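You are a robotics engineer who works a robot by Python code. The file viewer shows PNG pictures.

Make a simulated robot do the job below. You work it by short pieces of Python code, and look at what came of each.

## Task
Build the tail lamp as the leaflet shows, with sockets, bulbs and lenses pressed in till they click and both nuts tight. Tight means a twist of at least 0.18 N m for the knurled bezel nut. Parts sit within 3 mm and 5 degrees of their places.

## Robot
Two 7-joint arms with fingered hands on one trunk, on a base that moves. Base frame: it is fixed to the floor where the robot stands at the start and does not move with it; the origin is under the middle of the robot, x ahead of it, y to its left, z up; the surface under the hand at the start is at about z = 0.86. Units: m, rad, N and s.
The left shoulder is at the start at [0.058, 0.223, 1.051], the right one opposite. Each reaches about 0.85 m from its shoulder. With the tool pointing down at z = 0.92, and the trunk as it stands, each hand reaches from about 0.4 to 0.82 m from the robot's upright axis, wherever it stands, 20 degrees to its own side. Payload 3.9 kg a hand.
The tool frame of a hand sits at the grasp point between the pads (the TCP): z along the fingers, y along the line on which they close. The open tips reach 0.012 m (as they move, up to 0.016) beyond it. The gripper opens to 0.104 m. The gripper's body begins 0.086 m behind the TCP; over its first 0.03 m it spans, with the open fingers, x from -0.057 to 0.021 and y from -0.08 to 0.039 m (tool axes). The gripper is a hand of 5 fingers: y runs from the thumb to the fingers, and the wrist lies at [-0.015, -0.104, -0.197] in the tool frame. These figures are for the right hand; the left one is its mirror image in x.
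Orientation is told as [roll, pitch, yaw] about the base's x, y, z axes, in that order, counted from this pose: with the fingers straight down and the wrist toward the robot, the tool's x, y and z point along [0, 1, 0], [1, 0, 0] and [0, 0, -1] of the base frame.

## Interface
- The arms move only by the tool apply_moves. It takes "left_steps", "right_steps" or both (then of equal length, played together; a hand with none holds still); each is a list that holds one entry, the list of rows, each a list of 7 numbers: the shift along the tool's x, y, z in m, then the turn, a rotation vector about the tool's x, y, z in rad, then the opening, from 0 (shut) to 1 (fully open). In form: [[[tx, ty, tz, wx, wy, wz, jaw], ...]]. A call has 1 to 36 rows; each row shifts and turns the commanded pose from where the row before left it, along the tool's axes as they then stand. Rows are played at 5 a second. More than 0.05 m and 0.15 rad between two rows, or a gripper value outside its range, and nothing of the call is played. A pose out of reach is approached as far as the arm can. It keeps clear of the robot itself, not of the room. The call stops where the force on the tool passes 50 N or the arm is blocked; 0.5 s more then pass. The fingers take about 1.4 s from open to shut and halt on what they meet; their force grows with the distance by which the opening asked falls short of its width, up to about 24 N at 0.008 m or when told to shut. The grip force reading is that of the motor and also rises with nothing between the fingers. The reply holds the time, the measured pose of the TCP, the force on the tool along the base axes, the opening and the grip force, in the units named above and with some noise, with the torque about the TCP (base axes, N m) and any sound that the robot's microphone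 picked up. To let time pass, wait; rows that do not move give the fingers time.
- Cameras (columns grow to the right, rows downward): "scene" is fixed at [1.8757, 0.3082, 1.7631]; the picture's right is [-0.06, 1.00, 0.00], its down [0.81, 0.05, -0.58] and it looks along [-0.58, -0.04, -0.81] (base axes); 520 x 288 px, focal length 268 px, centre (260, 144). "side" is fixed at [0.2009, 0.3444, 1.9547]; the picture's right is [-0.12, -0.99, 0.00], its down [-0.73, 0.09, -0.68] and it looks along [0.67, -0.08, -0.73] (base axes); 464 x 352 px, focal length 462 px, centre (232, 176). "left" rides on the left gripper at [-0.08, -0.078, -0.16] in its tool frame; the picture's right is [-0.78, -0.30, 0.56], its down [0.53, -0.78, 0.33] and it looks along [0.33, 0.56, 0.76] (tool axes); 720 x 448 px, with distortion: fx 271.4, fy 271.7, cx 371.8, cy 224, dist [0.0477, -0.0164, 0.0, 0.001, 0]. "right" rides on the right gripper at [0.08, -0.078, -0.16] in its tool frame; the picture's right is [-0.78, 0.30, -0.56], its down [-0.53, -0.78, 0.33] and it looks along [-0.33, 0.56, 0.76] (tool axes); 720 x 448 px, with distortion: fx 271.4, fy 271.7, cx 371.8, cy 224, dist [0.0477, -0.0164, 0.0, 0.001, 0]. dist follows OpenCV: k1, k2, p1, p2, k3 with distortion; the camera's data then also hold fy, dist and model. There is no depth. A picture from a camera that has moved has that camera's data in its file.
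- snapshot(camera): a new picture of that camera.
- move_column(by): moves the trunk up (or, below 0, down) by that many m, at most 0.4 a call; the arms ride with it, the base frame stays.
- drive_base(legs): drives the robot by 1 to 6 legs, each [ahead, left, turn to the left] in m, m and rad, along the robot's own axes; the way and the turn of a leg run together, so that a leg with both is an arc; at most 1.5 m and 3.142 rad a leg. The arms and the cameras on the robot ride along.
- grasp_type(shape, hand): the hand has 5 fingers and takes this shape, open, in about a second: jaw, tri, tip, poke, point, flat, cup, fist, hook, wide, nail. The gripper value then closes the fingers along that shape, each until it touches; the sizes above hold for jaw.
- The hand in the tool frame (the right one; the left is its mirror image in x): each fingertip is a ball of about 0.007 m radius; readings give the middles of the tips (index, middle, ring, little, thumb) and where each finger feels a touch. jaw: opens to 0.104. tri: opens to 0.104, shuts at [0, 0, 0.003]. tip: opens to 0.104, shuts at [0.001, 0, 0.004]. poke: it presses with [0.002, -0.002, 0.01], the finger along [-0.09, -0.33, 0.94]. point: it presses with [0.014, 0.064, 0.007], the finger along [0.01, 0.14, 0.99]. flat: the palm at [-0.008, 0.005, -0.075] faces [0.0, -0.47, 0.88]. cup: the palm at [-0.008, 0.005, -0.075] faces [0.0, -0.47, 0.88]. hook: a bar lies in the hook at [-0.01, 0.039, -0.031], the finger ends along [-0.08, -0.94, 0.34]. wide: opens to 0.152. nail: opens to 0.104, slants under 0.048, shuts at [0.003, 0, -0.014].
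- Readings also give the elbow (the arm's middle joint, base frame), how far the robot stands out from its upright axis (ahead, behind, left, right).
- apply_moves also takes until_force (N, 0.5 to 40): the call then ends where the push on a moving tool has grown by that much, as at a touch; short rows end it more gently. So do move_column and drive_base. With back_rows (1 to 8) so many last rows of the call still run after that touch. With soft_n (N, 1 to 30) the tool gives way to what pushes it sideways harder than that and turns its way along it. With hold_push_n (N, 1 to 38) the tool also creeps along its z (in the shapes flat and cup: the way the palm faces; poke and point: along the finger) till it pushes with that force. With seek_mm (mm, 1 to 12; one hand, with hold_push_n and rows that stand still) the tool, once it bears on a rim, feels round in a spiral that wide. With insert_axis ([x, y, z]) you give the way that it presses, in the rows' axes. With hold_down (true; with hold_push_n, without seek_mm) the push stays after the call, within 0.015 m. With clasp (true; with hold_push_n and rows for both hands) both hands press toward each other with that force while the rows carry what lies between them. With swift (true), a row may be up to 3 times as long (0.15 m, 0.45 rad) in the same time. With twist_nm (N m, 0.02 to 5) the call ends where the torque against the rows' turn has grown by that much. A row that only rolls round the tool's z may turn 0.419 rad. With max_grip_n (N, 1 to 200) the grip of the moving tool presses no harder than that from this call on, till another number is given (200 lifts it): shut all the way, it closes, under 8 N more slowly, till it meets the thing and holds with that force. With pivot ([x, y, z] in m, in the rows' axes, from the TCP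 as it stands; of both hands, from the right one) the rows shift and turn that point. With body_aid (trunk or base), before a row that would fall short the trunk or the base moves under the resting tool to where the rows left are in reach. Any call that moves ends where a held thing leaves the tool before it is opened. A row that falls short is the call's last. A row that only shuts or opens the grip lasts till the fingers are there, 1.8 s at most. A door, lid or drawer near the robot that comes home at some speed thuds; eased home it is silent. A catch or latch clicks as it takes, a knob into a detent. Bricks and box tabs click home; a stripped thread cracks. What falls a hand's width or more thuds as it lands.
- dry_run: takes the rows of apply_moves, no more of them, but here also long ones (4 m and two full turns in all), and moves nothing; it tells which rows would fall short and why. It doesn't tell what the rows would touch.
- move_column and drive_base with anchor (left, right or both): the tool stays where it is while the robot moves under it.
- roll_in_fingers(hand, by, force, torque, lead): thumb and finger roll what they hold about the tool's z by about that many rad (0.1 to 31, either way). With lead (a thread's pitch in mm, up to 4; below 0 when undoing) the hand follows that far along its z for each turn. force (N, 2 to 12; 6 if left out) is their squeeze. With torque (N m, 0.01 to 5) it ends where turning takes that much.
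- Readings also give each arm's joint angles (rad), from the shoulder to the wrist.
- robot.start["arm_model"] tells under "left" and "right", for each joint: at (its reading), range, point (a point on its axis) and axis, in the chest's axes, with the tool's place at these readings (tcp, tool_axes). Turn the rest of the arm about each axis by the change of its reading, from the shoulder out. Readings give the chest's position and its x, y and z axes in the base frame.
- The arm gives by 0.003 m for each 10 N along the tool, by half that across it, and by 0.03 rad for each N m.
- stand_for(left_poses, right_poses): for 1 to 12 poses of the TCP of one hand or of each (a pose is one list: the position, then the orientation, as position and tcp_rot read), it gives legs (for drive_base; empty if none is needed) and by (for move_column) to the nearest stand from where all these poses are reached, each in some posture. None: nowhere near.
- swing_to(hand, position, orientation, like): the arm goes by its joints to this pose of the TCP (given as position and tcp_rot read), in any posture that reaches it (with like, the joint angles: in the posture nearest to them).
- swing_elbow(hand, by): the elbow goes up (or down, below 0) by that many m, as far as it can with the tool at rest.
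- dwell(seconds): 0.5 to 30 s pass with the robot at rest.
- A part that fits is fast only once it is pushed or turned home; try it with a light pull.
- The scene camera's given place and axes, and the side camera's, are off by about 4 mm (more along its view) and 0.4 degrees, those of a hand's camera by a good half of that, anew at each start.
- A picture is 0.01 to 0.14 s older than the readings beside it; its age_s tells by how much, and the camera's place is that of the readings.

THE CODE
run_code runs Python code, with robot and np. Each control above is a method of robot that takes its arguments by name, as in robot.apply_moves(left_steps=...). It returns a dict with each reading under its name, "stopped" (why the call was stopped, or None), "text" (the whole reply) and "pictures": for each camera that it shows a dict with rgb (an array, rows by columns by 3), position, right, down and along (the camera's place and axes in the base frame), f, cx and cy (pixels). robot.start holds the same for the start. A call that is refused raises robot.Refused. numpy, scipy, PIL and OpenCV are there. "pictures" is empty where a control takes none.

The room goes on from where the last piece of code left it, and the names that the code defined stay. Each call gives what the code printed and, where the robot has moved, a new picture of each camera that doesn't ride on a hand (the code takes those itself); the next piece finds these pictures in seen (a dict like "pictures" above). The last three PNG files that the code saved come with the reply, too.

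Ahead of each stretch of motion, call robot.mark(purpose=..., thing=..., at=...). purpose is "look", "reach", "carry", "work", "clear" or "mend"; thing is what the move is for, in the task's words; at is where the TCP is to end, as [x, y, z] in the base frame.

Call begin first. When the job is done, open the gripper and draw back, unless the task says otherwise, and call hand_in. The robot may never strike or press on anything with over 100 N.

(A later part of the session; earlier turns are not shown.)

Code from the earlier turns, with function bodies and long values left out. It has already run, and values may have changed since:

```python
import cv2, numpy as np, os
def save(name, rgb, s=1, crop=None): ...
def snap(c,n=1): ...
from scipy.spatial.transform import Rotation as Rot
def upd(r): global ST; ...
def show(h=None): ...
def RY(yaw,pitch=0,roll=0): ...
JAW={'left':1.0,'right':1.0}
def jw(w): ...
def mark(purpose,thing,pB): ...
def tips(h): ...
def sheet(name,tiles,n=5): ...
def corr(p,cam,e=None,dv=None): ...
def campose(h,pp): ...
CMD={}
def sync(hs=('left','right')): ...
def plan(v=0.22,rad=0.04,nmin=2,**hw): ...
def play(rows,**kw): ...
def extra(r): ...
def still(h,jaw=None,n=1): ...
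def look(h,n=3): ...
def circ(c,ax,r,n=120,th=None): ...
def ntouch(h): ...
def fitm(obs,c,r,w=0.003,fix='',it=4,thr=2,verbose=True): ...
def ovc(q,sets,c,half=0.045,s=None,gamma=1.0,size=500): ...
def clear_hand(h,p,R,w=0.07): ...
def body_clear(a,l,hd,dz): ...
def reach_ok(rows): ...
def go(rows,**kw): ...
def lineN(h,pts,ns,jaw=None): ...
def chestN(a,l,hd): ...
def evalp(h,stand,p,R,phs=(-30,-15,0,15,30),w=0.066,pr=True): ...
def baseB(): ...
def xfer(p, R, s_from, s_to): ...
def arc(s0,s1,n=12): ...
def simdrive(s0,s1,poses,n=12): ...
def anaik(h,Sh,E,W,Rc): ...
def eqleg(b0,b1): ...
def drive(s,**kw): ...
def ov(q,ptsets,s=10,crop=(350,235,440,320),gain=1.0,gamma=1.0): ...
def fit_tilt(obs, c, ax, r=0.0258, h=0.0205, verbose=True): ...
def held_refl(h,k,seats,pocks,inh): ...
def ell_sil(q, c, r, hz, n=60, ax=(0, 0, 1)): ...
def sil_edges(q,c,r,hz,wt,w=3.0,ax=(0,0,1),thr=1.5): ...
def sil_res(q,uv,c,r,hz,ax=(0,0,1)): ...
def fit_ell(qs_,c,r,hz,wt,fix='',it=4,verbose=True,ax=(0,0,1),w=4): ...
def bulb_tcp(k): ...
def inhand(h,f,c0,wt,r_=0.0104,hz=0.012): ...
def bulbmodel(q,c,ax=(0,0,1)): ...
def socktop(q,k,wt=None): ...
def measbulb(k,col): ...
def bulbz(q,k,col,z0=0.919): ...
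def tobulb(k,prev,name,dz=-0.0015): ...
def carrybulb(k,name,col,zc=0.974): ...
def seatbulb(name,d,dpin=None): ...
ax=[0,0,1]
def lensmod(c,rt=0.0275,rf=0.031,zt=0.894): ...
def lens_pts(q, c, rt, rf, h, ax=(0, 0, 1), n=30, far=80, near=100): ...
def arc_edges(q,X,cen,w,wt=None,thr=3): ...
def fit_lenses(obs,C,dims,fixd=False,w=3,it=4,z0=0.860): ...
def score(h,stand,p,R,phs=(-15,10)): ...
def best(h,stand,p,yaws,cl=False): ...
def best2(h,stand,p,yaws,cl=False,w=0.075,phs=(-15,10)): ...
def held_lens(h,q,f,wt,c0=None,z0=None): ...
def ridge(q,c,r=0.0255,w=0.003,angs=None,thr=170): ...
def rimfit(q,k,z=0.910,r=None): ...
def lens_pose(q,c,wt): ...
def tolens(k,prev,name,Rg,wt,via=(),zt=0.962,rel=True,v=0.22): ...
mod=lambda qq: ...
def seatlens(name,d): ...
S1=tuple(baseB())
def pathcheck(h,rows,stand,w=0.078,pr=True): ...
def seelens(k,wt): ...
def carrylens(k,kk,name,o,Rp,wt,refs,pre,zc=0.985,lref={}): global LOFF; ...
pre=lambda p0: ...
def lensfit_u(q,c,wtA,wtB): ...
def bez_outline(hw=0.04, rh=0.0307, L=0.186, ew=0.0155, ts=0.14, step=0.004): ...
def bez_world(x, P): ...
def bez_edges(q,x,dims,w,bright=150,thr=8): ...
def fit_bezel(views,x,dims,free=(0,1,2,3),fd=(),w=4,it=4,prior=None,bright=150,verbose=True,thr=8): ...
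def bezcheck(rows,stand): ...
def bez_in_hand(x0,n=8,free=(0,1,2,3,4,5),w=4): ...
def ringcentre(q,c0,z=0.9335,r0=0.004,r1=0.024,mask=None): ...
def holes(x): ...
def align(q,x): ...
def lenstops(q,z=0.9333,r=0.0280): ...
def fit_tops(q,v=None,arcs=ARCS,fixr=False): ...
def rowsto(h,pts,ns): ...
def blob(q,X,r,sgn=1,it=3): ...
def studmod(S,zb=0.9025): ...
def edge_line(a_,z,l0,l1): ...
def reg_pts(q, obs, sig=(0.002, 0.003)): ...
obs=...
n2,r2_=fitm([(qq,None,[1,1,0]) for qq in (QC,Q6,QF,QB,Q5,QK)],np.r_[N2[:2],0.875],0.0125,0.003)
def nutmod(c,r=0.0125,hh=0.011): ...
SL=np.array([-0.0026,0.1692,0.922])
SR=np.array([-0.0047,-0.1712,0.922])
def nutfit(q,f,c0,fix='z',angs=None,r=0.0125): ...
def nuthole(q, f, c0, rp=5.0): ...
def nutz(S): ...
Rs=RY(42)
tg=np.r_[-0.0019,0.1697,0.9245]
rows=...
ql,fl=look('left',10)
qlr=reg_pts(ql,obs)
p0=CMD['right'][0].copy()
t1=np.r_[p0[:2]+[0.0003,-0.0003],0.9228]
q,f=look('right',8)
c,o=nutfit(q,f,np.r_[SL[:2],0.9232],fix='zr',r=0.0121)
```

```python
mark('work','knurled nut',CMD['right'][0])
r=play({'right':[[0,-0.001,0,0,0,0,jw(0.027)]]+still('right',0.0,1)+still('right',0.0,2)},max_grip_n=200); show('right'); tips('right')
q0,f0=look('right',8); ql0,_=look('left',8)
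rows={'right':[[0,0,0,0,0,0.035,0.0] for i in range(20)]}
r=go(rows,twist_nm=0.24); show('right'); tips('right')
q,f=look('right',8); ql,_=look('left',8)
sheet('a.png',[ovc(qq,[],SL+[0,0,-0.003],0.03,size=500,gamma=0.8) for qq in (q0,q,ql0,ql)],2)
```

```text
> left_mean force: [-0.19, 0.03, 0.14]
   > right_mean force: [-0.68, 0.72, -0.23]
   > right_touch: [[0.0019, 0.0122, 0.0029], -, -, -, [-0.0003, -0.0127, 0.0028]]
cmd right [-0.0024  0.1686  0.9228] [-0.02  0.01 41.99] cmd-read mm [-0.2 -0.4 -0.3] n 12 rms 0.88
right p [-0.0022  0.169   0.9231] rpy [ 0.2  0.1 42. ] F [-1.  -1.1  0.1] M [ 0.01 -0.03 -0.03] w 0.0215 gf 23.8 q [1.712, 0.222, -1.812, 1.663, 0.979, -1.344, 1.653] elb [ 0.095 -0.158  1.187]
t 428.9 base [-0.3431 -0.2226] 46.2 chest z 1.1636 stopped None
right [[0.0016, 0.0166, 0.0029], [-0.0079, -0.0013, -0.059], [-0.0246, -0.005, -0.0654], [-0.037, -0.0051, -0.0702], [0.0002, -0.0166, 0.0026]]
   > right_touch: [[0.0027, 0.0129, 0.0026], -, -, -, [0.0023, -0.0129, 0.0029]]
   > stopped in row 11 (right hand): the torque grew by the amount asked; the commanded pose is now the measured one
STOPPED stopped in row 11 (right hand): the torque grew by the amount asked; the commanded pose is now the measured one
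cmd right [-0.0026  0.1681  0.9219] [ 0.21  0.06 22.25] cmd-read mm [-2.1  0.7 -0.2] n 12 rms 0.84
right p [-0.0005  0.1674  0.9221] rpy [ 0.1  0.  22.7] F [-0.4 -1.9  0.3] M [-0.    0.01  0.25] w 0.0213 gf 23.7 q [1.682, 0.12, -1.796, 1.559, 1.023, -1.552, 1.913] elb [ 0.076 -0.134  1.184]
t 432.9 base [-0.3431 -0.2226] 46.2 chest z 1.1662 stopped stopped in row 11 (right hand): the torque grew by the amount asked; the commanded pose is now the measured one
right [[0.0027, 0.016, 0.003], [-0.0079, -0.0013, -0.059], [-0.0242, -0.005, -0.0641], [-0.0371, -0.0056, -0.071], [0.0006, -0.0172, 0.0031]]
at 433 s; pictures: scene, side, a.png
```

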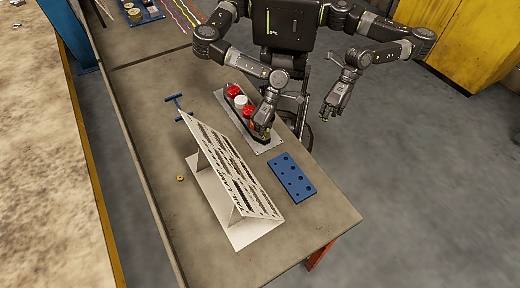

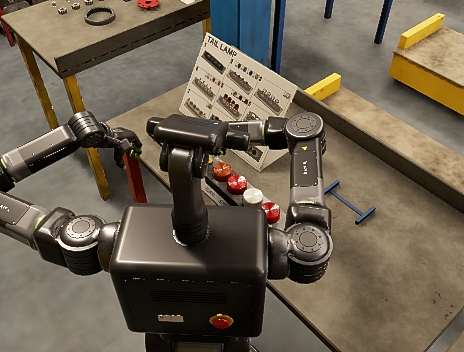

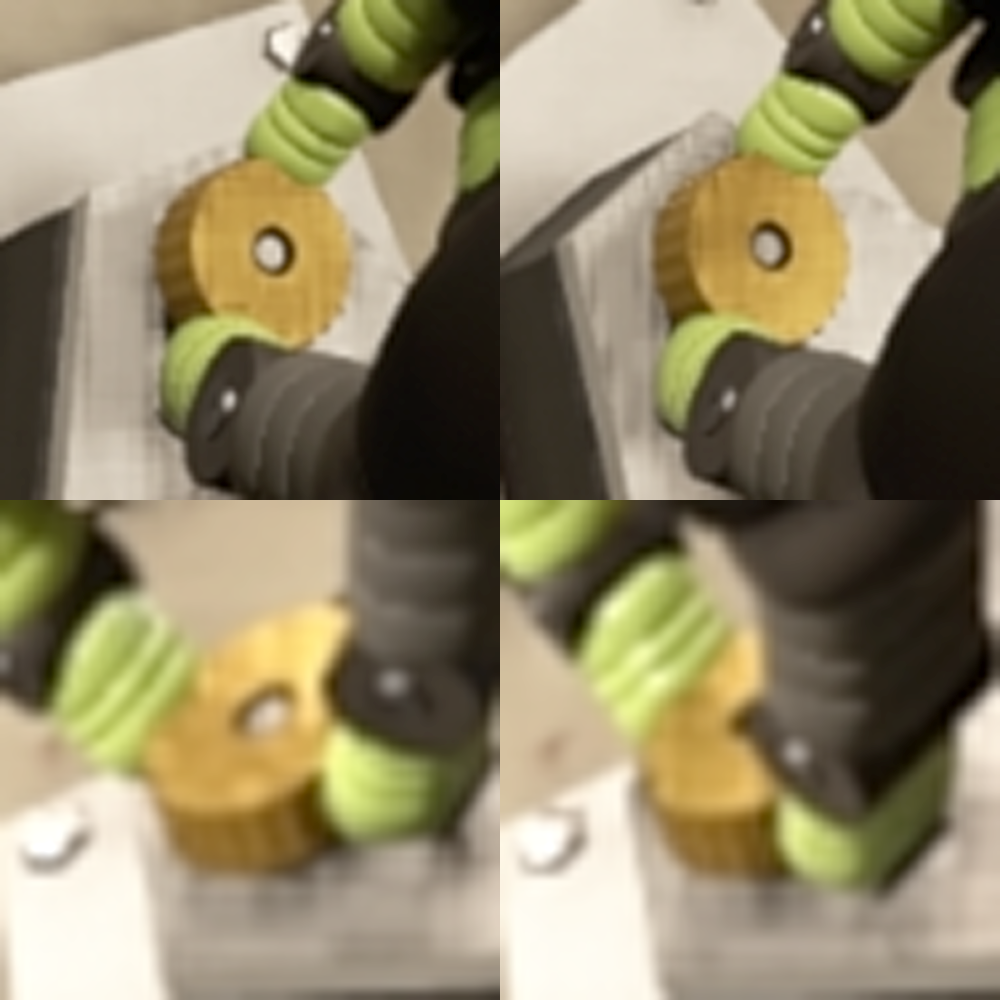

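```python
r=go({'right':[[0,0,0,0,0,0.025,0.0] for i in range(3)]+still('right',0.0,2)},twist_nm=0.06); show('right'); tips('right')
for i in range(3):
    s_=robot.snapshot(camera='right'); print({k:v for k,v in s_.items() if 'torque' in k})
```

```text
> left_mean force: [-0.75, 0.78, -0.23]
   > right_mean force: [14.37, -2.27, -5.32]
   > right_touch: [[0.0036, 0.007, -0.002], -, -, -, -]
   > stopped in row 5 (right hand): the held thing left the tool; the commanded pose is now the measured one
STOPPED stopped in row 5 (right hand): the held thing left the tool; the commanded pose is now the measured one
cmd right [0.003  0.1709 0.922 ] [ 0.52 -0.38 17.99] cmd-read mm [-3.8 -1.8 -1.7] n 12 rms 0.96
right p [0.0069 0.1727 0.9237] rpy [ 0.6 -0.7 17.7] F [ 7.1  7.8 -3.9] M [-0.01  0.01  0.04] w 0.012 gf 23.6 q [1.676, 0.101, -1.789, 1.511, 1.023, -1.588, 1.962] elb [ 0.069 -0.129  1.181]
t 434.1 base [-0.3431 -0.2227] 46.2 chest z 1.1667 stopped stopped in row 5 (right hand): the held thing left the tool; the commanded pose is now the measured one
right [[0.0024, 0.0067, 0.0011], [-0.0079, -0.0013, -0.059], [-0.0242, -0.005, -0.0641], [-0.0371, -0.0056, -0.071], [0.0109, 0.0107, -0.0069]]
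{}
{}
{}
at 435 s; pictures: scene, side
```

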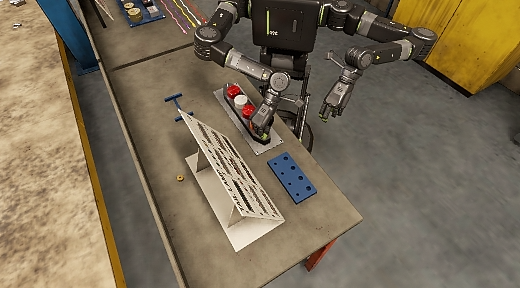

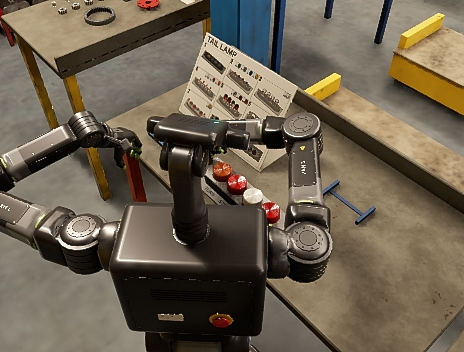

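```python
q,f=look('right',8); ql,_=look('left',8); qs=corr(snap('scene',8),'scene')
pT,RT_=campose('right',f); print(RT_.T@(np.r_[-0.0033,0.1689,0.9232]-pT))
sheet('a.png',[ovc(qq,[],SL+[0,0,0.003],0.045,size=700,gamma=0.8) for qq in (q,ql)],2)
```

```text
[-0.0013 -0.0119  0.0002]
at 435 s; pictures: a.png
```

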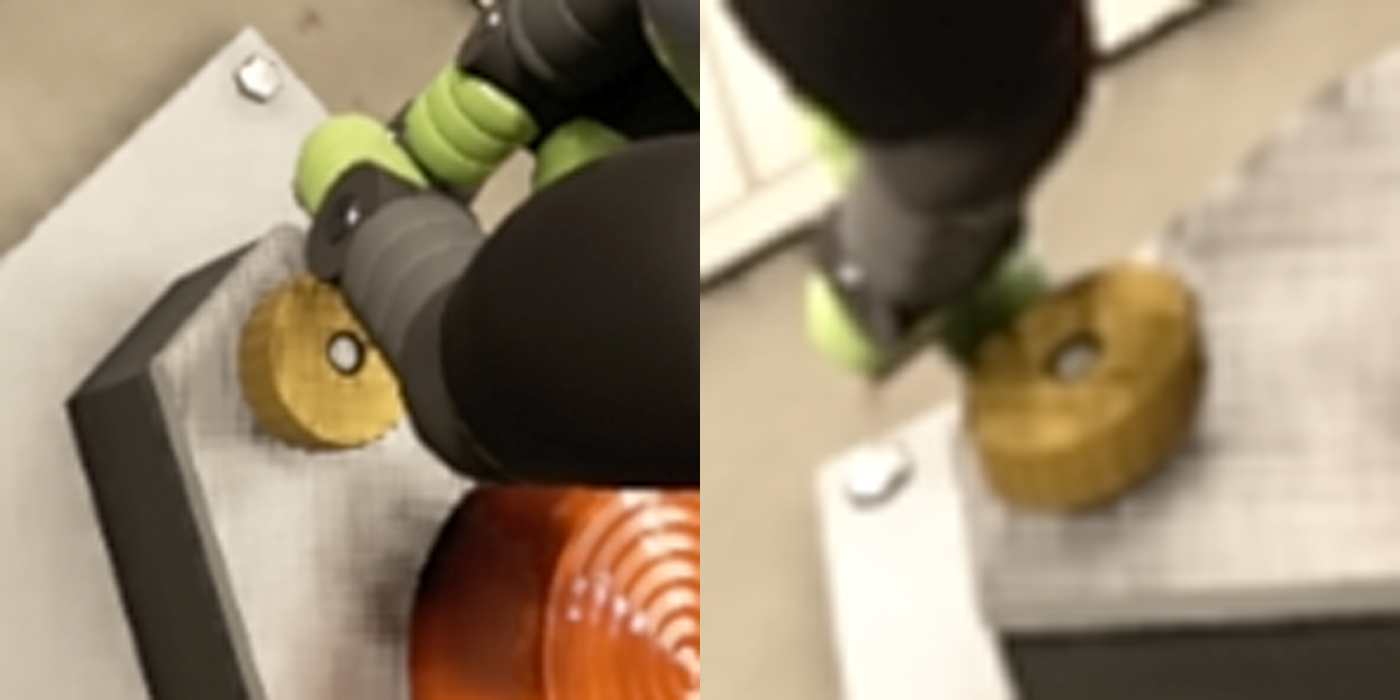

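```python
p0,Rr=CMD['right']; Rs=RY(42); hv=np.r_[-0.0022,0.1688,0.954]
mark('mend','knurled nut',hv)
u=Rr@np.array([0,1,0.]); JAW['right']=0.0
rows=plan(right=[(p0+0.005*u+[0,0,0.006],None,0.0),(p0+0.005*u+[0,0,0.024],None,0.0),(hv,Rs,jw(0.04))],v=0.1,rad=0.004)
P,R=CMD['right']; P=P.copy()
for x_ in rows['right']: P=P+R@np.array(x_[:3]); R=R@Rot.from_rotvec(x_[3:6]).as_matrix(); print(P.round(4),round(x_[6],2))
r=go(rows); show('right'); tips('right')
r=upd(robot.grasp_type(shape='tri',hand='right')); extra(r); JAW['right']=1.0; sync(('right',)); show('right'); tips('right')
q,f=look('right',10); c,o=nutfit(q,f,np.r_[SL[:2],0.9232],fix='zr',r=0.0121)
save('a.png',ovc(q,nutmod(c,0.0121,0.010)[:3],c-[0,0,0.005],0.07,size=800,gamma=0.8))
```

```text
[0.0074 0.1723 0.9288] 0.0
[0.0071 0.1722 0.9466] 0.03
[0.0038 0.171  0.9492] 0.15
[0.0006 0.1698 0.9518] 0.28
[-0.0015  0.169   0.9535] 0.36
[-0.0022  0.1688  0.954 ] 0.38
cmd right [-0.002   0.1689  0.9541] [ 0.02 -0.07 42.  ] cmd-read mm [-0.  -1.3 -1. ] n 12 rms 0.86
right p [-0.002   0.1702  0.9551] rpy [-0.2 -0.1 41.8] F [ 0.6 -1.  -0.8] M [ 0.01  0.01 -0.02] w 0.0388 gf 0.0 q [1.735, 0.227, -1.759, 1.663, 1.016, -1.391, 1.613] elb [ 0.096 -0.161  1.202]
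t 437.3 base [-0.3431 -0.2226] 46.2 chest z 1.1693 stopped None
right [[0.0002, 0.0275, 0.0043], [-0.0088, -0.0045, -0.047], [-0.025, -0.007, -0.0554], [-0.0371, -0.008, -0.0617], [-0.0005, -0.0282, 0.0028]]
cmd right [-0.002   0.1689  0.9541] [ 0.01 -0.07 42.01] cmd-read mm [ 0.1 -1.3 -1. ] n 12 rms 1.12
right p [-0.0021  0.1703  0.9551] rpy [-0.2 -0.1 41.8] F [ 0.1 -0.3  0.2] M [ 0.01 -0.03  0.  ] w 0.0964 gf 0.1 q [1.735, 0.227, -1.759, 1.663, 1.016, -1.391, 1.613] elb [ 0.096 -0.161  1.202]
t 438.2 base [-0.3431 -0.2226] 46.2 chest z 1.1693 stopped None
right [[0.0076, 0.0566, 0.0037], [-0.0091, 0.055, 0.0044], [-0.025, -0.007, -0.0554], [-0.0371, -0.008, -0.0617], [0.0001, -0.0595, 0.0022]]
fit [-0.0033  0.1691  0.9232] 0.0121 med 0.14 [59]
nut top in tool [ 0.0003 -0.0008  0.0312] TCP [-0.0026  0.1694  0.9544]
at 438 s; pictures: scene, side, a.png
```

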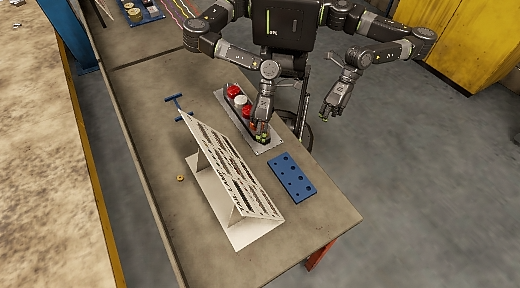

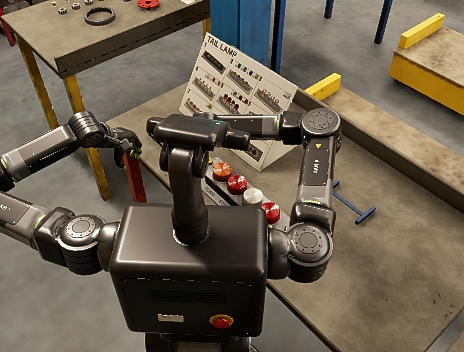

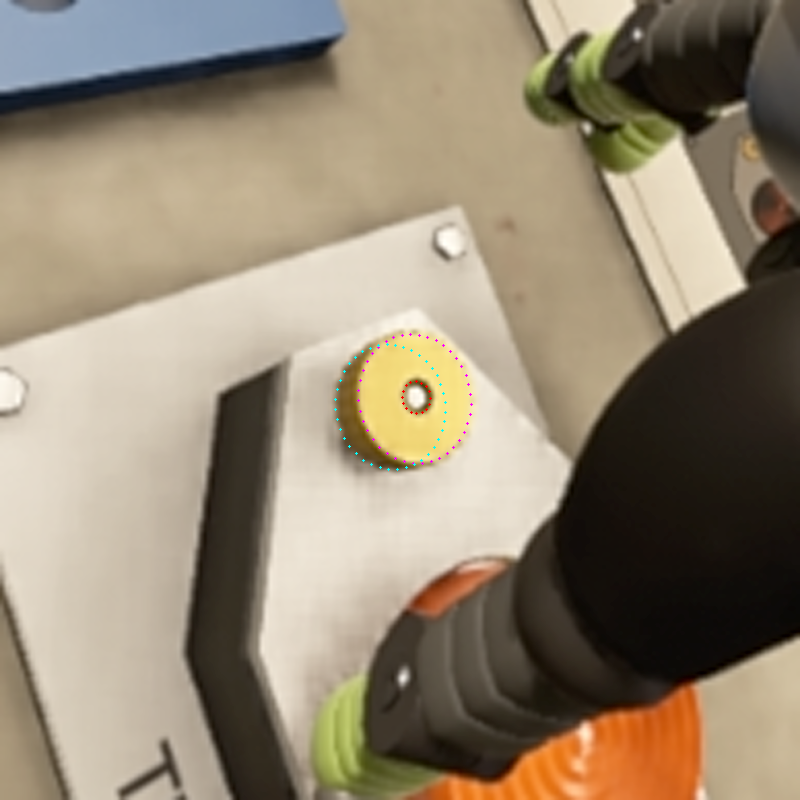

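```python
p0=CMD['right'][0].copy(); t1=p0+[0,0,-0.0322]
rows=lineN('right',[p0+[0,0,-0.003],p0+[0,0,-0.027],t1],[1,4,2])
for x_,w in zip(rows,(0.088,0.073,0.058,0.044,0.034,0.034,0.033)): x_[6]=jw(w)
mark('reach','knurled nut',t1)
r=go({'right':rows},until_force=4); show('right')
q,f=look('right',8); c,o=nutfit(q,f,np.r_[SL[:2],0.9232],fix='zr',r=0.0121)
assert abs(o[0])<0.0025 and abs(o[1]+0.001)<0.0025 and not r['stopped']
mark('work','knurled nut',CMD['right'][0])
r=play({'right':still('right',0.0,1)+still('right',0.0,2)},max_grip_n=200); show('right'); tips('right')
q0,f0=look('right',8); ql0,_=look('left',8)
assert ntouch('right')>=3
r=go({'right':[[0,0,0,0,0,0.025,0.0] for i in range(16)]},twist_nm=0.27); show('right'); tips('right')
q,f=look('right',8); ql,_=look('left',8)
sheet('a.png',[ovc(qq,[],SL+[0,0,-0.003],0.03,size=500,gamma=0.8) for qq in (q0,q,ql0,ql)],2)
```

```text
cmd right [-0.0022  0.1689  0.9217] [ 0.   -0.06 41.99] cmd-read mm [ 0.3 -0.2  0.8] n 12 rms 0.87
right p [-0.0025  0.1691  0.9209] rpy [-0.2 -0.1 41.8] F [0.2 0.8 0.6] M [-0.03  0.01  0.  ] w 0.0343 gf 0.1 q [1.674, 0.218, -1.791, 1.651, 0.951, -1.363, 1.641] elb [ 0.095 -0.16   1.186]
t 440.6 base [-0.3431 -0.2226] 46.2 chest z 1.1693 stopped None
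fit [-0.004   0.1687  0.9232] 0.0121 med 0.11 [55]
nut top in tool [ 0.0004 -0.0013 -0.0024] TCP [-0.0027  0.1693  0.9208]
   > left_mean force: [-0.11, -0.15, 0.0]
   > right_mean force: [-0.6, 0.24, 0.19]
   > right_touch: [[0.0062, 0.0113, 0.0033], [-0.0054, 0.0101, 0.0029], -, -, [0.0001, -0.0125, 0.0031]]
cmd right [-0.0019  0.169   0.9218] [ 0.01 -0.07 42.01] cmd-read mm [1.3 0.  1.2] n 12 rms 0.9
right p [-0.0032  0.169   0.9206] rpy [-0.2 -0.1 41.8] F [-1.  -0.6  0.5] M [-0.01  0.03 -0.03] w 0.0183 gf 20.3 q [1.674, 0.218, -1.791, 1.651, 0.951, -1.363, 1.642] elb [ 0.095 -0.16   1.186]
t 442.5 base [-0.3431 -0.2226] 46.2 chest z 1.1693 stopped None
right [[0.0092, 0.014, 0.0046], [-0.0087, 0.0155, 0.0033], [-0.0247, -0.0057, -0.0628], [-0.0356, -0.0075, -0.0688], [0.0003, -0.017, 0.0034]]
   > right_touch: [[0.0065, 0.0114, 0.0034], [-0.008, 0.0114, 0.0029], -, -, [-0.0008, -0.012, 0.0026]]
   > stopped in row 14 (right hand): the torque grew by the amount asked; the commanded pose is now the measured one
STOPPED stopped in row 14 (right hand): the torque grew by the amount asked; the commanded pose is now the measured one
cmd right [-0.004   0.1695  0.9213] [ 0.29  0.05 23.83] cmd-read mm [-0.7  0.8  0.4] n 12 rms 0.9
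right p [-0.0032  0.1687  0.9209] rpy [ 0.2  0.  24.5] F [-2.1  1.3  0.2] M [ 0.04 -0.04  0.26] w 0.0166 gf 24.1 q [1.667, 0.127, -1.778, 1.564, 0.998, -1.545, 1.881] elb [ 0.077 -0.135  1.181]
t 446.8 base [-0.3431 -0.2226] 46.2 chest z 1.1667 stopped stopped in row 14 (right hand): the torque grew by the amount asked; the commanded pose is now the measured one
right [[0.0092, 0.0137, 0.003], [-0.0107, 0.0151, 0.0028], [-0.025, -0.0055, -0.0645], [-0.0365, -0.0066, -0.0699], [-0.0024, -0.0161, 0.0023]]
at 447 s; pictures: scene, side, a.png
```

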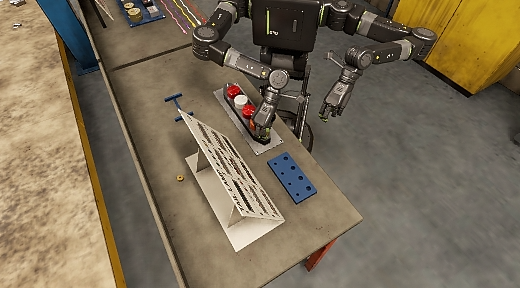

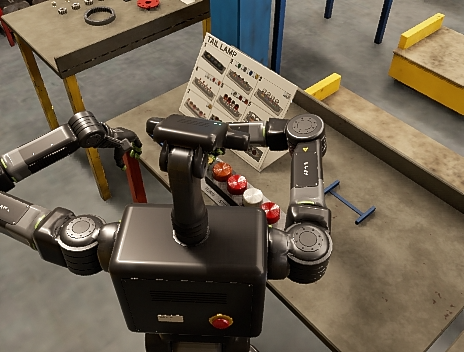

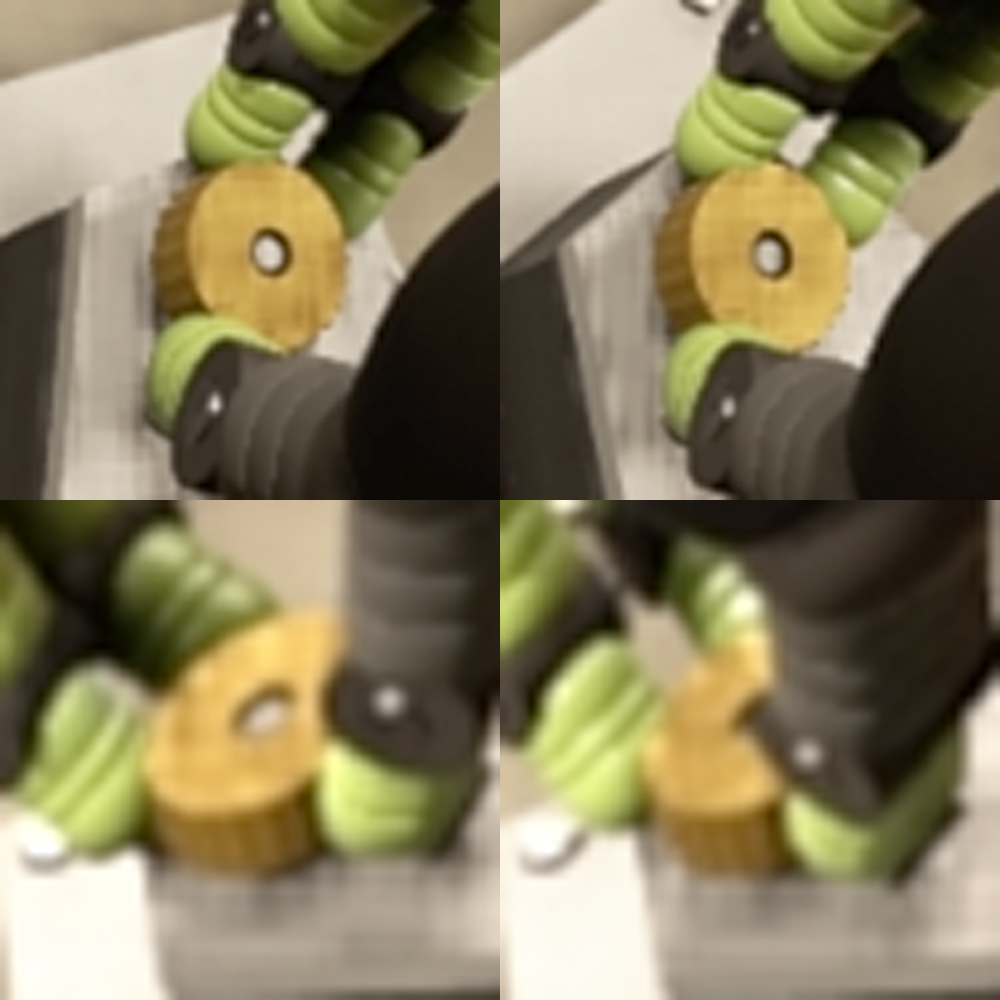

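```python
res=[]
for a in (-0.29,-0.31,-0.33):
  for l in (-0.2,-0.17,-0.14,-0.11):
    for hd in (52,58,64,70):
        S=(a,l,hd)
        for y in (100,110):
            res.append((round(float(min(score('right',S,(*n2[:2],0.875),RY(y),(0,15)),score('right',S,(n2[0]+0.01,n2[1]-0.02,0.91),RY(y),(0,15)))),2),S,y,round(body_clear(*S,0.1),3),round(np.hypot(a-S1[0],l-S1[1])+abs(hd-S1[2])/200,3)))
res=[x for x in res if x[0]>=0.42]; res.sort(key=lambda x:x[4])
for x_ in res[:10]: print(x_)
for y in (95,100,105,110,120): print(y,[int(v*1000) for v in clear_hand('right',np.r_[n2[:2],0.875],RY(y),0.038)],[int(v*1000) for v in clear_hand('right',np.r_[n2[:2],0.905],RY(y),0.038)])
res=[]
for a in (-0.38,-0.42,-0.46,-0.5):
  for l in (-0.3,-0.22,-0.14,-0.06):
    for hd in (10,20,30,40,50):
        S=(a,l,hd); sc_=min(score('right',S,(*SR[:2],0.925),RY(y),(10,)) for y in (35,15,-10))
        res.append((round(float(sc_),2),S,round(np.hypot(a+0.31,l+0.15)+abs(hd-62)/200,3)))
res=[x for x in res if x[0]>=0.33]; res.sort(key=lambda x:x[2])
for x_ in res[:10]: print(x_)
```

```text
(0.5, (-0.29, -0.14, 52), 100, np.float64(0.03), np.float64(0.127))
(0.42, (-0.31, -0.2, 64), 100, np.float64(0.05), np.float64(0.129))
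(0.54, (-0.29, -0.17, 58), 100, np.float64(0.03), np.float64(0.134))
(0.43, (-0.33, -0.2, 70), 100, np.float64(0.073), np.float64(0.145))
(0.48, (-0.31, -0.11, 52), 100, np.float64(0.05), np.float64(0.146))
(0.56, (-0.29, -0.2, 64), 100, np.float64(0.03), np.float64(0.147))
(0.53, (-0.31, -0.14, 58), 100, np.float64(0.05), np.float64(0.148))
(0.56, (-0.31, -0.17, 64), 100, np.float64(0.05), np.float64(0.151))
(0.57, (-0.29, -0.11, 52), 100, np.float64(0.03), np.float64(0.153))
(0.48, (-0.29, -0.11, 52), 110, np.float64(0.03), np.float64(0.153))
95 [21, 52] [7, 55]
100 [30, 54] [16, 57]
105 [37, 57] [26, 60]
110 [35, 58] [35, 62]
120 [31, 57] [38, 68]
(0.35, (-0.5, -0.22, 30), np.float64(0.362))
(0.33, (-0.46, -0.22, 20), np.float64(0.376))
(0.35, (-0.5, -0.14, 20), np.float64(0.4))
(0.34, (-0.5, -0.3, 30), np.float64(0.402))
(0.36, (-0.46, -0.14, 10), np.float64(0.41))
(0.4, (-0.5, -0.22, 20), np.float64(0.412))
(0.33, (-0.46, -0.3, 20), np.float64(0.422))
(0.39, (-0.46, -0.22, 10), np.float64(0.426))
(0.49, (-0.5, -0.14, 10), np.float64(0.45))
(0.39, (-0.5, -0.3, 20), np.float64(0.452))
at 447 s; pictures: none, as the robot has not moved
```

```python
p0=CMD['right'][0].copy(); mark('clear','knurled nut',p0+[0,0,0.05])
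r=play({'right':[[0,0,0,0,0,0,jw(0.036)]]}); show('right')
r=go(plan(right=[(p0+[0,0,0.035],None,None),(p0+[0.008,-0.02,0.052],RY(30),None)],v=0.15,rad=0.02)); show('right')
QO,FO=look('right',8)
S2=(-0.305,-0.135,64); pa=np.array([0.372,-0.05,0.955]); Ra=RY(85)
rowsP=plan(right=[((0.04,0.05,0.975),RY(36),None),((0.13,-0.055,0.975),RY(50),jw(0.06)),(pa,Ra,jw(0.038))],v=0.22,rad=0.05)
pathcheck('right',rowsP,S1,0.09); print(reach_ok(rowsP))
for s in arc(np.array(S1),np.array(S2),5): print(s.round(3),round(body_clear(*s,0.1),3),end=' '); evalp('right',tuple(s),pa,Ra,w=0.038)
simdrive(S1,S2,{'left':CMD['left']},4)
for p,y in (((0.385,0.04,0.915),105),((0.365,0.135,0.905),110),((*n2[:2],0.875),110)): evalp('right',S2,p,RY(y),w=0.038)
save('a.png',QO['rgb'],2)
```

```text
> left_mean force: [0.0, 0.13, 0.32]
   > right_mean force: [-0.07, 0.56, 0.14]
cmd right [-0.0039  0.1695  0.9214] [ 0.29  0.07 23.85] cmd-read mm [-1.1  0.7  0.7] n 12 rms 0.89
right p [-0.0028  0.1688  0.9207] rpy [ 0.1  0.2 24.1] F [ 0.2 -0.  -0.4] M [ 0.01 -0.01  0.04] w 0.0379 gf 0.1 q [1.667, 0.124, -1.777, 1.56, 1.0, -1.55, 1.887] elb [ 0.073 -0.135  1.179]
t 448.4 base [-0.3431 -0.2226] 46.2 chest z 1.1667 stopped None
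cmd right [0.0043 0.1496 0.9736] [-0.   -0.02 29.99] cmd-read mm [ 0.2 -0.3  1.4] n 12 rms 0.86
right p [0.0041 0.1499 0.9722] rpy [ 0.1  0.1 29.9] F [-0.3 -0.4  0.1] M [ 0.04 -0.01  0.  ] w 0.0379 gf 0.1 q [1.745, 0.229, -1.709, 1.689, 1.049, -1.566, 1.772] elb [ 0.093 -0.162  1.204]
t 449.7 base [-0.3431 -0.2226] 46.2 chest z 1.1667 stopped None
[0.007 0.142 0.974] 30 hand 97 wall 394 arm [141, 173, 173] [0.24, 0.4, 0.58]
[0.015 0.12  0.974] 31 hand 91 wall 386 arm [139, 173, 173] [0.24, 0.4, 0.59]
[0.029 0.083 0.975] 34 hand 81 wall 374 arm [137, 173, 173] [0.25, 0.42, 0.58]
[0.048 0.045 0.975] 36 hand 66 wall 356 arm [135, 173, 173] [0.29, 0.46, 0.46]
[0.074 0.011 0.975] 41 hand 51 wall 334 arm [134, 173, 173] [0.37, 0.37, 0.37]
[ 0.102 -0.022  0.975] 45 hand 50 wall 309 arm [133, 173, 173] [0.33, 0.33, 0.33]
[ 0.134 -0.045  0.974] 49 hand 53 wall 280 arm [133, 173, 173] [0.36, 0.36, 0.34]
[ 0.172 -0.054  0.971] 56 hand 55 wall 247 arm [133, 173, 173] [0.46, 0.46, 0.27]
[ 0.215 -0.053  0.968] 62 hand 59 wall 208 arm [134, 173, 173] [0.63, 0.63, 0.26]
[ 0.258 -0.052  0.964] 68 hand 76 wall 167 arm [136, 173, 173] [0.83, 0.81, 0.3]
[ 0.301 -0.051  0.961] 74 hand 101 wall 128 arm [139, 172, 172] [0.97, 0.84, 0.38]
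[ 0.34  -0.051  0.958] 80 hand 126 wall 96 arm [143, 173, 173] [0.94, 0.87, 0.46]
[ 0.364 -0.05   0.956] 83 hand 141 wall 79 arm [147, 173, 173] [0.9, 0.82, 0.51]
[ 0.372 -0.05   0.955] 85 hand 146 wall 74 arm [148, 173, 173] [0.88, 0.79, 0.5]
True
[-0.343 -0.223 46.201] 0.085 [ 0.372 -0.05   0.955] hand 146 wall 74 arm [109, 138, 169, 173, 173] marg ['0.72j6', '0.84j6', '0.87j5', '0.60j5', '0.30j5'] q4 [np.float64(0.92)] elb [[0.16, -0.37, 1.16]]
[-0.331 -0.202 50.651] 0.072 [ 0.372 -0.05   0.955] hand 146 wall 74 arm [92, 129, 169, 173, 173] marg ['0.70j6', '0.85j6', '0.92j5', '0.54j3', '0.13j3'] q4 [np.float64(1.15)] elb [[0.18, -0.38, 1.16]]
[-0.321 -0.18  55.101] 0.06 [ 0.372 -0.05   0.955] hand 146 wall 74 arm [80, 123, 169, 173, 173] marg ['0.67j6', '0.84j6', '0.94j5', '0.30j3', '0.37j5'] q4 [np.float64(1.33)] elb [[0.19, -0.39, 1.16]]
[-0.312 -0.158 59.55 ] 0.052 [ 0.372 -0.05   0.955] hand 146 wall 74 arm [72, 119, 169, 173, 173] marg ['0.65j6', '0.83j6', '0.95j5', '0.70j5', '0.38j5'] q4 [np.float64(1.46)] elb [[0.19, -0.39, 1.16]]
[-0.305 -0.135 64.   ] 0.045 [ 0.372 -0.05   0.955] hand 146 wall 74 arm [66, 116, 169, 173, 173] marg ['0.62j6', '0.55j1', '0.82j2', '0.69j5', '0.38j5'] q4 [np.float64(1.56)] elb [[0.18, -0.39, 1.16]]
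[-0.34 -0.22 46.2 ] leg 0.408 | left [-0.22  0.26  1.  ] hand 0.314 arm 0.103 elb [-0.63  0.24  1.19]
[-0.33 -0.19 52.13] leg 0.423 | left [-0.26  0.29  1.  ] hand 0.345 arm 0.103 elb [-0.66  0.24  1.19]
[-0.31 -0.17 58.07] leg 0.442 | left [-0.3   0.33  1.  ] hand 0.382 arm 0.103 elb [-0.69  0.23  1.19]
[-0.3  -0.14 64.  ] leg 0.464 | left [-0.34  0.36  1.  ] hand 0.422 arm 0.103 elb [-0.72  0.22  1.19]
[0.385 0.04  0.915] hand 105 wall 41 arm [70, 108, 134, 134, 134] marg ['0.59j6', '0.74j6', '0.79j5', '0.48j3', '0.23j5'] q4 [np.float64(1.17)] elb [[0.22, -0.28, 1.14]]
[0.365 0.135 0.905] hand 46 wall 57 arm [78, 83, 83, 81, 79] marg ['0.64j6', '0.76j6', '0.78j5', '0.51j5', '0.21j5'] q4 [np.float64(0.99)] elb [[0.23, -0.2, 1.13]]
[0.359 0.151 0.875] hand 35 wall 58 arm [66, 77, 76, 73, 68] marg ['0.69j6', '0.81j6', '0.79j5', '0.52j5', '0.21j5'] q4 [np.float64(0.94)] elb [[0.23, -0.18, 1.12]]
at 450 s; pictures: scene, side, a.png
```

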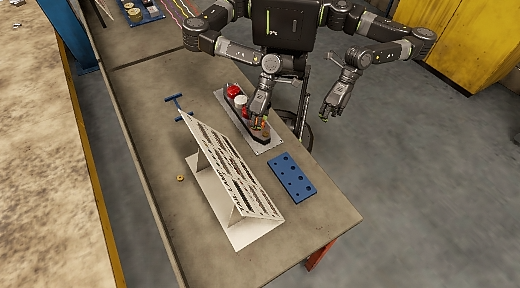

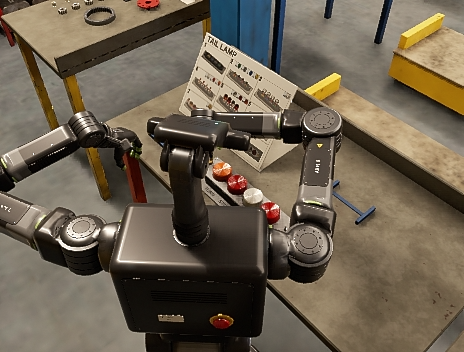

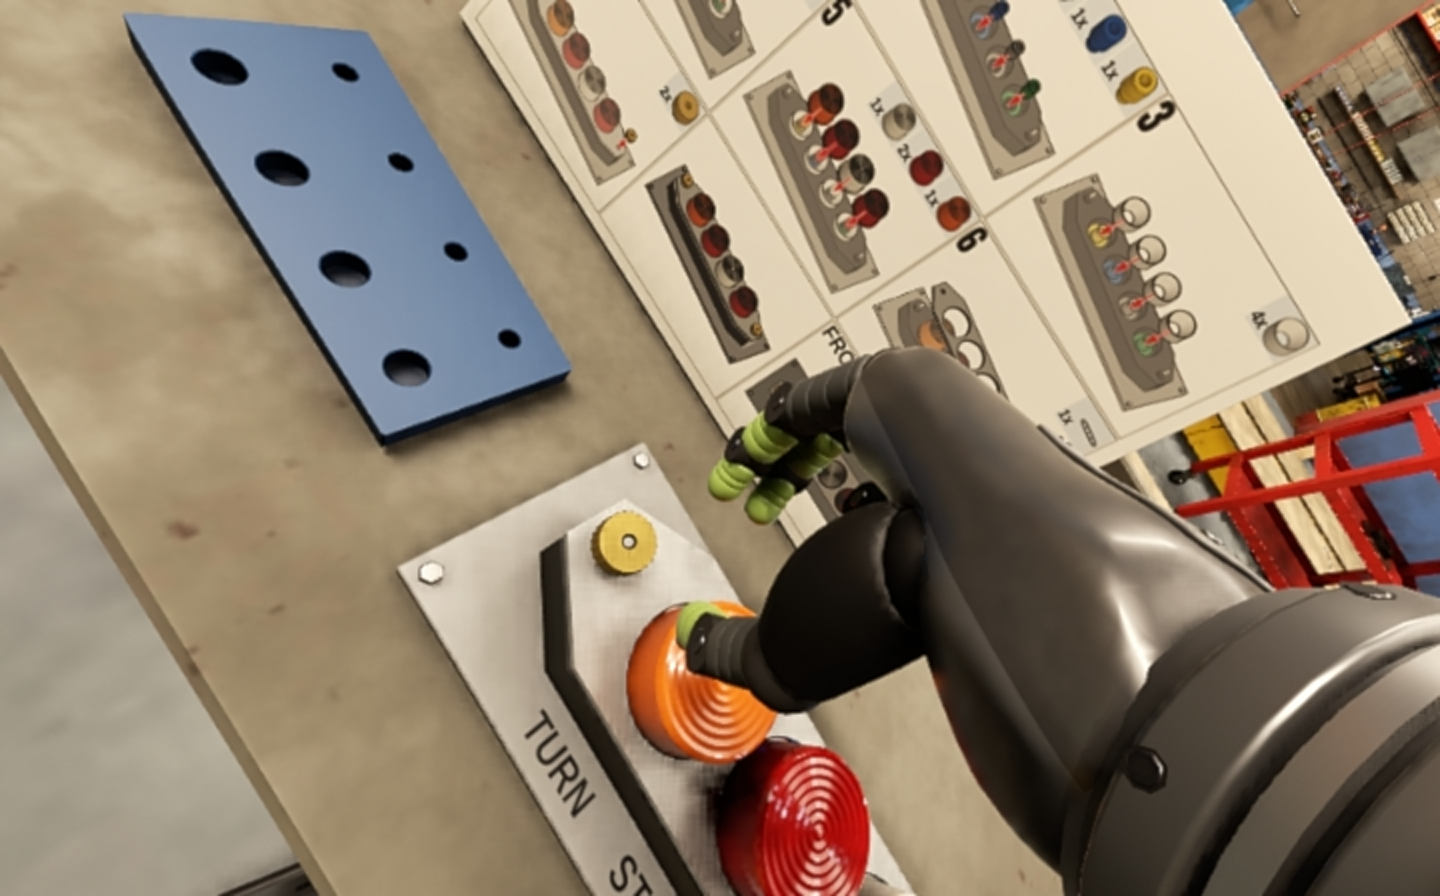

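```python
mark('reach','knurled nut',np.r_[n2[:2],0.875])
r=upd(robot.grasp_type(shape='tip',hand='right')); extra(r); JAW['right']=1.0; sync(('right',))
rowsP=plan(right=[((0.04,0.05,0.975),RY(36),None),((0.13,-0.058,0.975),RY(50),jw(0.06)),(pa,Ra,jw(0.038))],v=0.22,rad=0.05)
r=go(rowsP); show('right')
S2=(-0.31,-0.14,63)
r=drive(S2,anchor='right')
q,f=look('right',10); save('a.png',q['rgb'],2)
c,o=nutfit(q,f,n2*[1,1,0]+[0,0,0.876])
```

```text
cmd right [0.004  0.1495 0.9735] [-0.03  0.01 30.  ] cmd-read mm [-0.5 -0.2  1.3] n 12 rms 0.87
cmd right [ 0.372  -0.0498  0.955 ] [ 0.01 -0.01 84.99] cmd-read mm [-0.2  1.4 -0. ] n 12 rms 0.9
right p [ 0.3722 -0.0512  0.955 ] rpy [ 0.2 -0.3 84.9] F [-0.6 -0.6  0.6] M [-0.   -0.02  0.02] w 0.0368 gf 0.1 q [1.623, 0.904, -1.639, 0.941, 2.049, -1.021, -0.773] elb [ 0.161 -0.37   1.161]
t 454.7 base [-0.3431 -0.2226] 46.2 chest z 1.1673 stopped None
leg [0.087 0.021 0.299] got [0.0936 0.0208 0.302 ]
cmd left [-0.3371  0.3542  1.    ] [ 0.06  0.05 39.31] cmd-read mm [-2.1  0.6 -0.6] n 12 rms 0.88
cmd right [ 0.3713 -0.05    0.9551] [-0.13 -0.17 85.31] cmd-read mm [-0.2  1.8 -1.1] n 12 rms 0.9
left p [-0.3351  0.3536  1.0006] rpy [ 0.2 -0.  39.3] F [0.8 0.9 0.1] M [ 0.01  0.02 -0.03] w 0.0405 gf 0.2 q [1.515, 1.255, -1.326, 2.189, 1.299, -1.15, 0.562] elb [-0.718  0.23   1.152]
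right p [ 0.3715 -0.0518  0.9562] rpy [-0.1 -0.2 85.3] F [0.1 0.7 0.8] M [ 0.01  0.   -0.03] w 0.0368 gf 0.1 q [1.609, 1.712, -1.593, 1.532, 1.963, -1.005, -0.684] elb [ 0.18  -0.387  1.163]
t 457.9 base [-0.3063 -0.1344] 63.5 chest z 1.1641 stopped None
[0.492, 0.38, 0.597, 0.68]
fit [0.3589 0.1515 0.876 ] 0.0125 med 0.19 [60]
nut top in tool [0.0283 0.2004 0.0805] TCP [ 0.3709 -0.0508  0.9558]
at 458 s; pictures: scene, side, a.png
```

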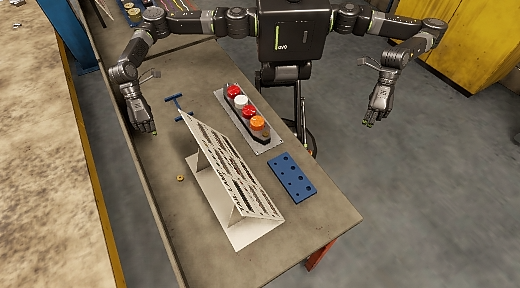

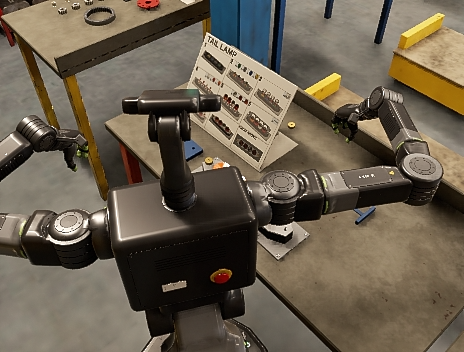

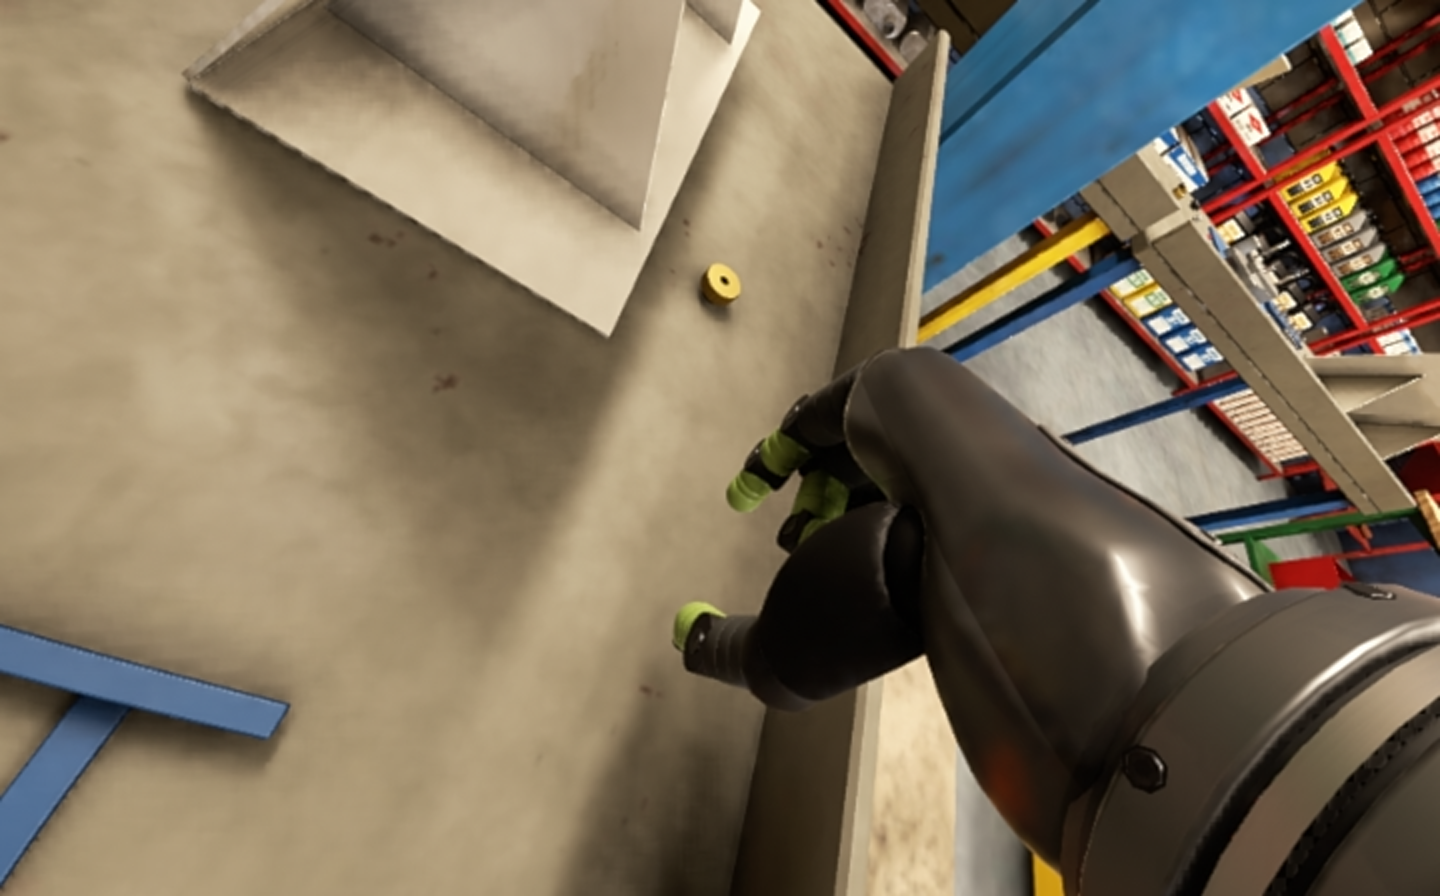

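```python
S2=tuple(baseB()); n2=np.array([0.3590,0.1513,0.876]); Rn2=RY(110)
rows=plan(right=[((0.376,0.04,0.925),RY(108),None),(np.r_[n2[:2]+[0.0005,-0.001],0.9],Rn2,None)],v=0.16,rad=0.04)
pathcheck('right',rows,S2,0.038)
r=go(rows); show('right')
q,f=look('right',10); c,o=nutfit(q,f,n2)
save('a.png',ovc(q,nutmod(c,0.0125,0.010),c,0.05,size=600))
```

```text
[ 0.371 -0.046  0.954] 86 hand 143 wall 73 arm [133, 172, 172] [0.45, 0.85, 0.58]
[ 0.372 -0.032  0.949] 89 hand 137 wall 70 arm [132, 168, 168] [0.66, 0.82, 0.55]
[ 0.373 -0.01   0.942] 95 hand 130 wall 64 arm [130, 160, 160] [0.83, 0.78, 0.51]
[0.375 0.014 0.934] 101 hand 122 wall 59 arm [128, 150, 150] [0.8, 0.73, 0.46]
[0.374 0.04  0.926] 107 hand 99 wall 57 arm [126, 135, 135] [0.76, 0.69, 0.18]
[0.372 0.069 0.919] 108 hand 75 wall 55 arm [117, 117, 117] [0.77, 0.7, 0.34]
[0.367 0.099 0.912] 109 hand 54 wall 57 arm [99, 99, 99] [0.79, 0.7, 0.42]
[0.363 0.128 0.905] 109 hand 43 wall 59 arm [86, 86, 84] [0.81, 0.7, 0.42]
[0.36  0.145 0.901] 109 hand 40 wall 60 arm [74, 74, 72] [0.82, 0.7, 0.42]
[0.36 0.15 0.9 ] 109 hand 38 wall 61 arm [71, 70, 68] [0.82, 0.69, 0.41]
cmd right [0.3598 0.1504 0.9   ] [ -0.02   0.01 110.  ] cmd-read mm [ 2.4 -0.4  0.4] n 12 rms 0.84
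right p [0.3574 0.1508 0.8996] rpy [  0.    0.  109.9] F [0.6 0.4 0.6] M [-0.03  0.03  0.01] w 0.0368 gf 0.1 q [1.531, 1.059, -1.653, 0.941, 2.211, -1.073, -1.127] elb [ 0.224 -0.184  1.143]
t 460.2 base [-0.3064 -0.1345] 63.5 chest z 1.1626 stopped None
fit [0.3598 0.1525 0.876 ] 0.0123 med 0.11 [54]
nut top in tool [-0.0022  0.0017  0.0239] TCP [0.3583 0.1502 0.8999]
at 460 s; pictures: scene, side, a.png
```

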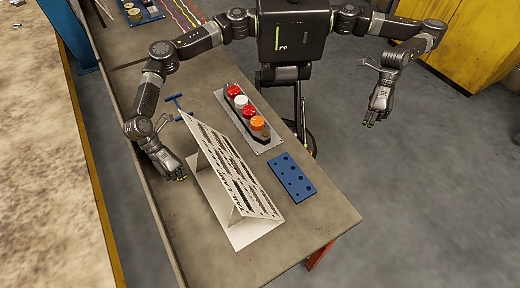

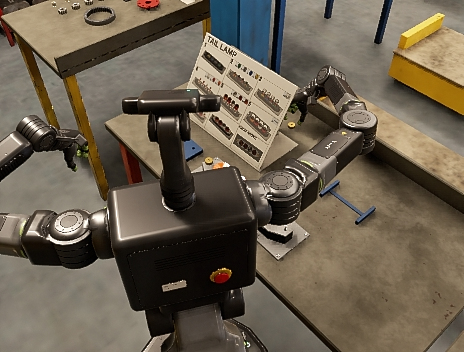

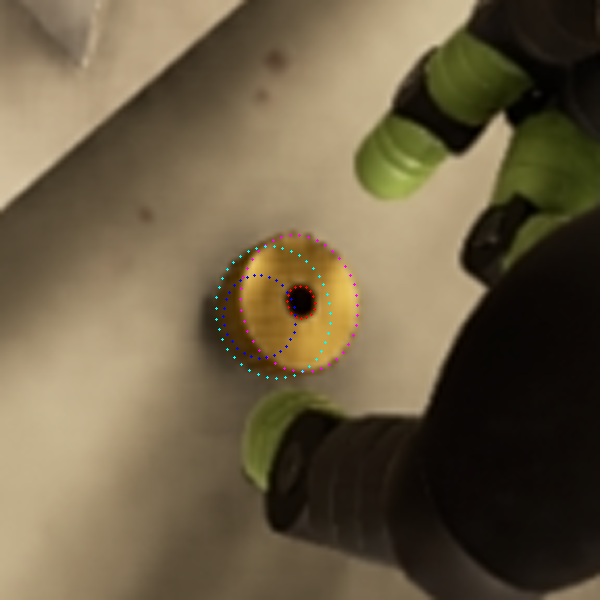

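```python
p0,Rr=CMD['right']; t1=p0+Rr@np.array([-0.0019,0.0021,0.0255])
r=go({'right':lineN('right',[np.r_[t1[:2],p0[2]-0.008],np.r_[t1[:2],t1[2]+0.005],t1],[1,2,1],jaw=jw(0.034))},until_force=5); show('right'); tips('right')
q,f=look('right',8); c,o=nuthole(q,f,c)
save('a.png',ovc(q,nutmod(c,0.0123,0.010),c,0.04,size=600,gamma=0.7))
```

```text
cmd right [0.3607 0.1527 0.8744] [ -0.03   0.01 109.96] cmd-read mm [ 0.6  0.9 -0.9] n 12 rms 0.89
right p [0.3601 0.1518 0.8753] rpy [ -0.1  -0.1 109.9] F [-1.   0.8 -0.1] M [-0.03  0.01  0.02] w 0.034 gf 0.1 q [1.47, 1.033, -1.632, 0.897, 2.229, -1.047, -1.173] elb [ 0.223 -0.175  1.131]
t 462.2 base [-0.3063 -0.1345] 63.5 chest z 1.1625 stopped None
right [[0.0, 0.0249, 0.0034], [-0.009, -0.0038, -0.0476], [-0.0255, -0.007, -0.0556], [-0.036, -0.0075, -0.0607], [0.0001, -0.0233, 0.0031]]
hole [0.3596 0.1514 0.876 ] in tool [ 0.0008 -0.0007 -0.0013]
at 462 s; pictures: scene, side, a.png
```

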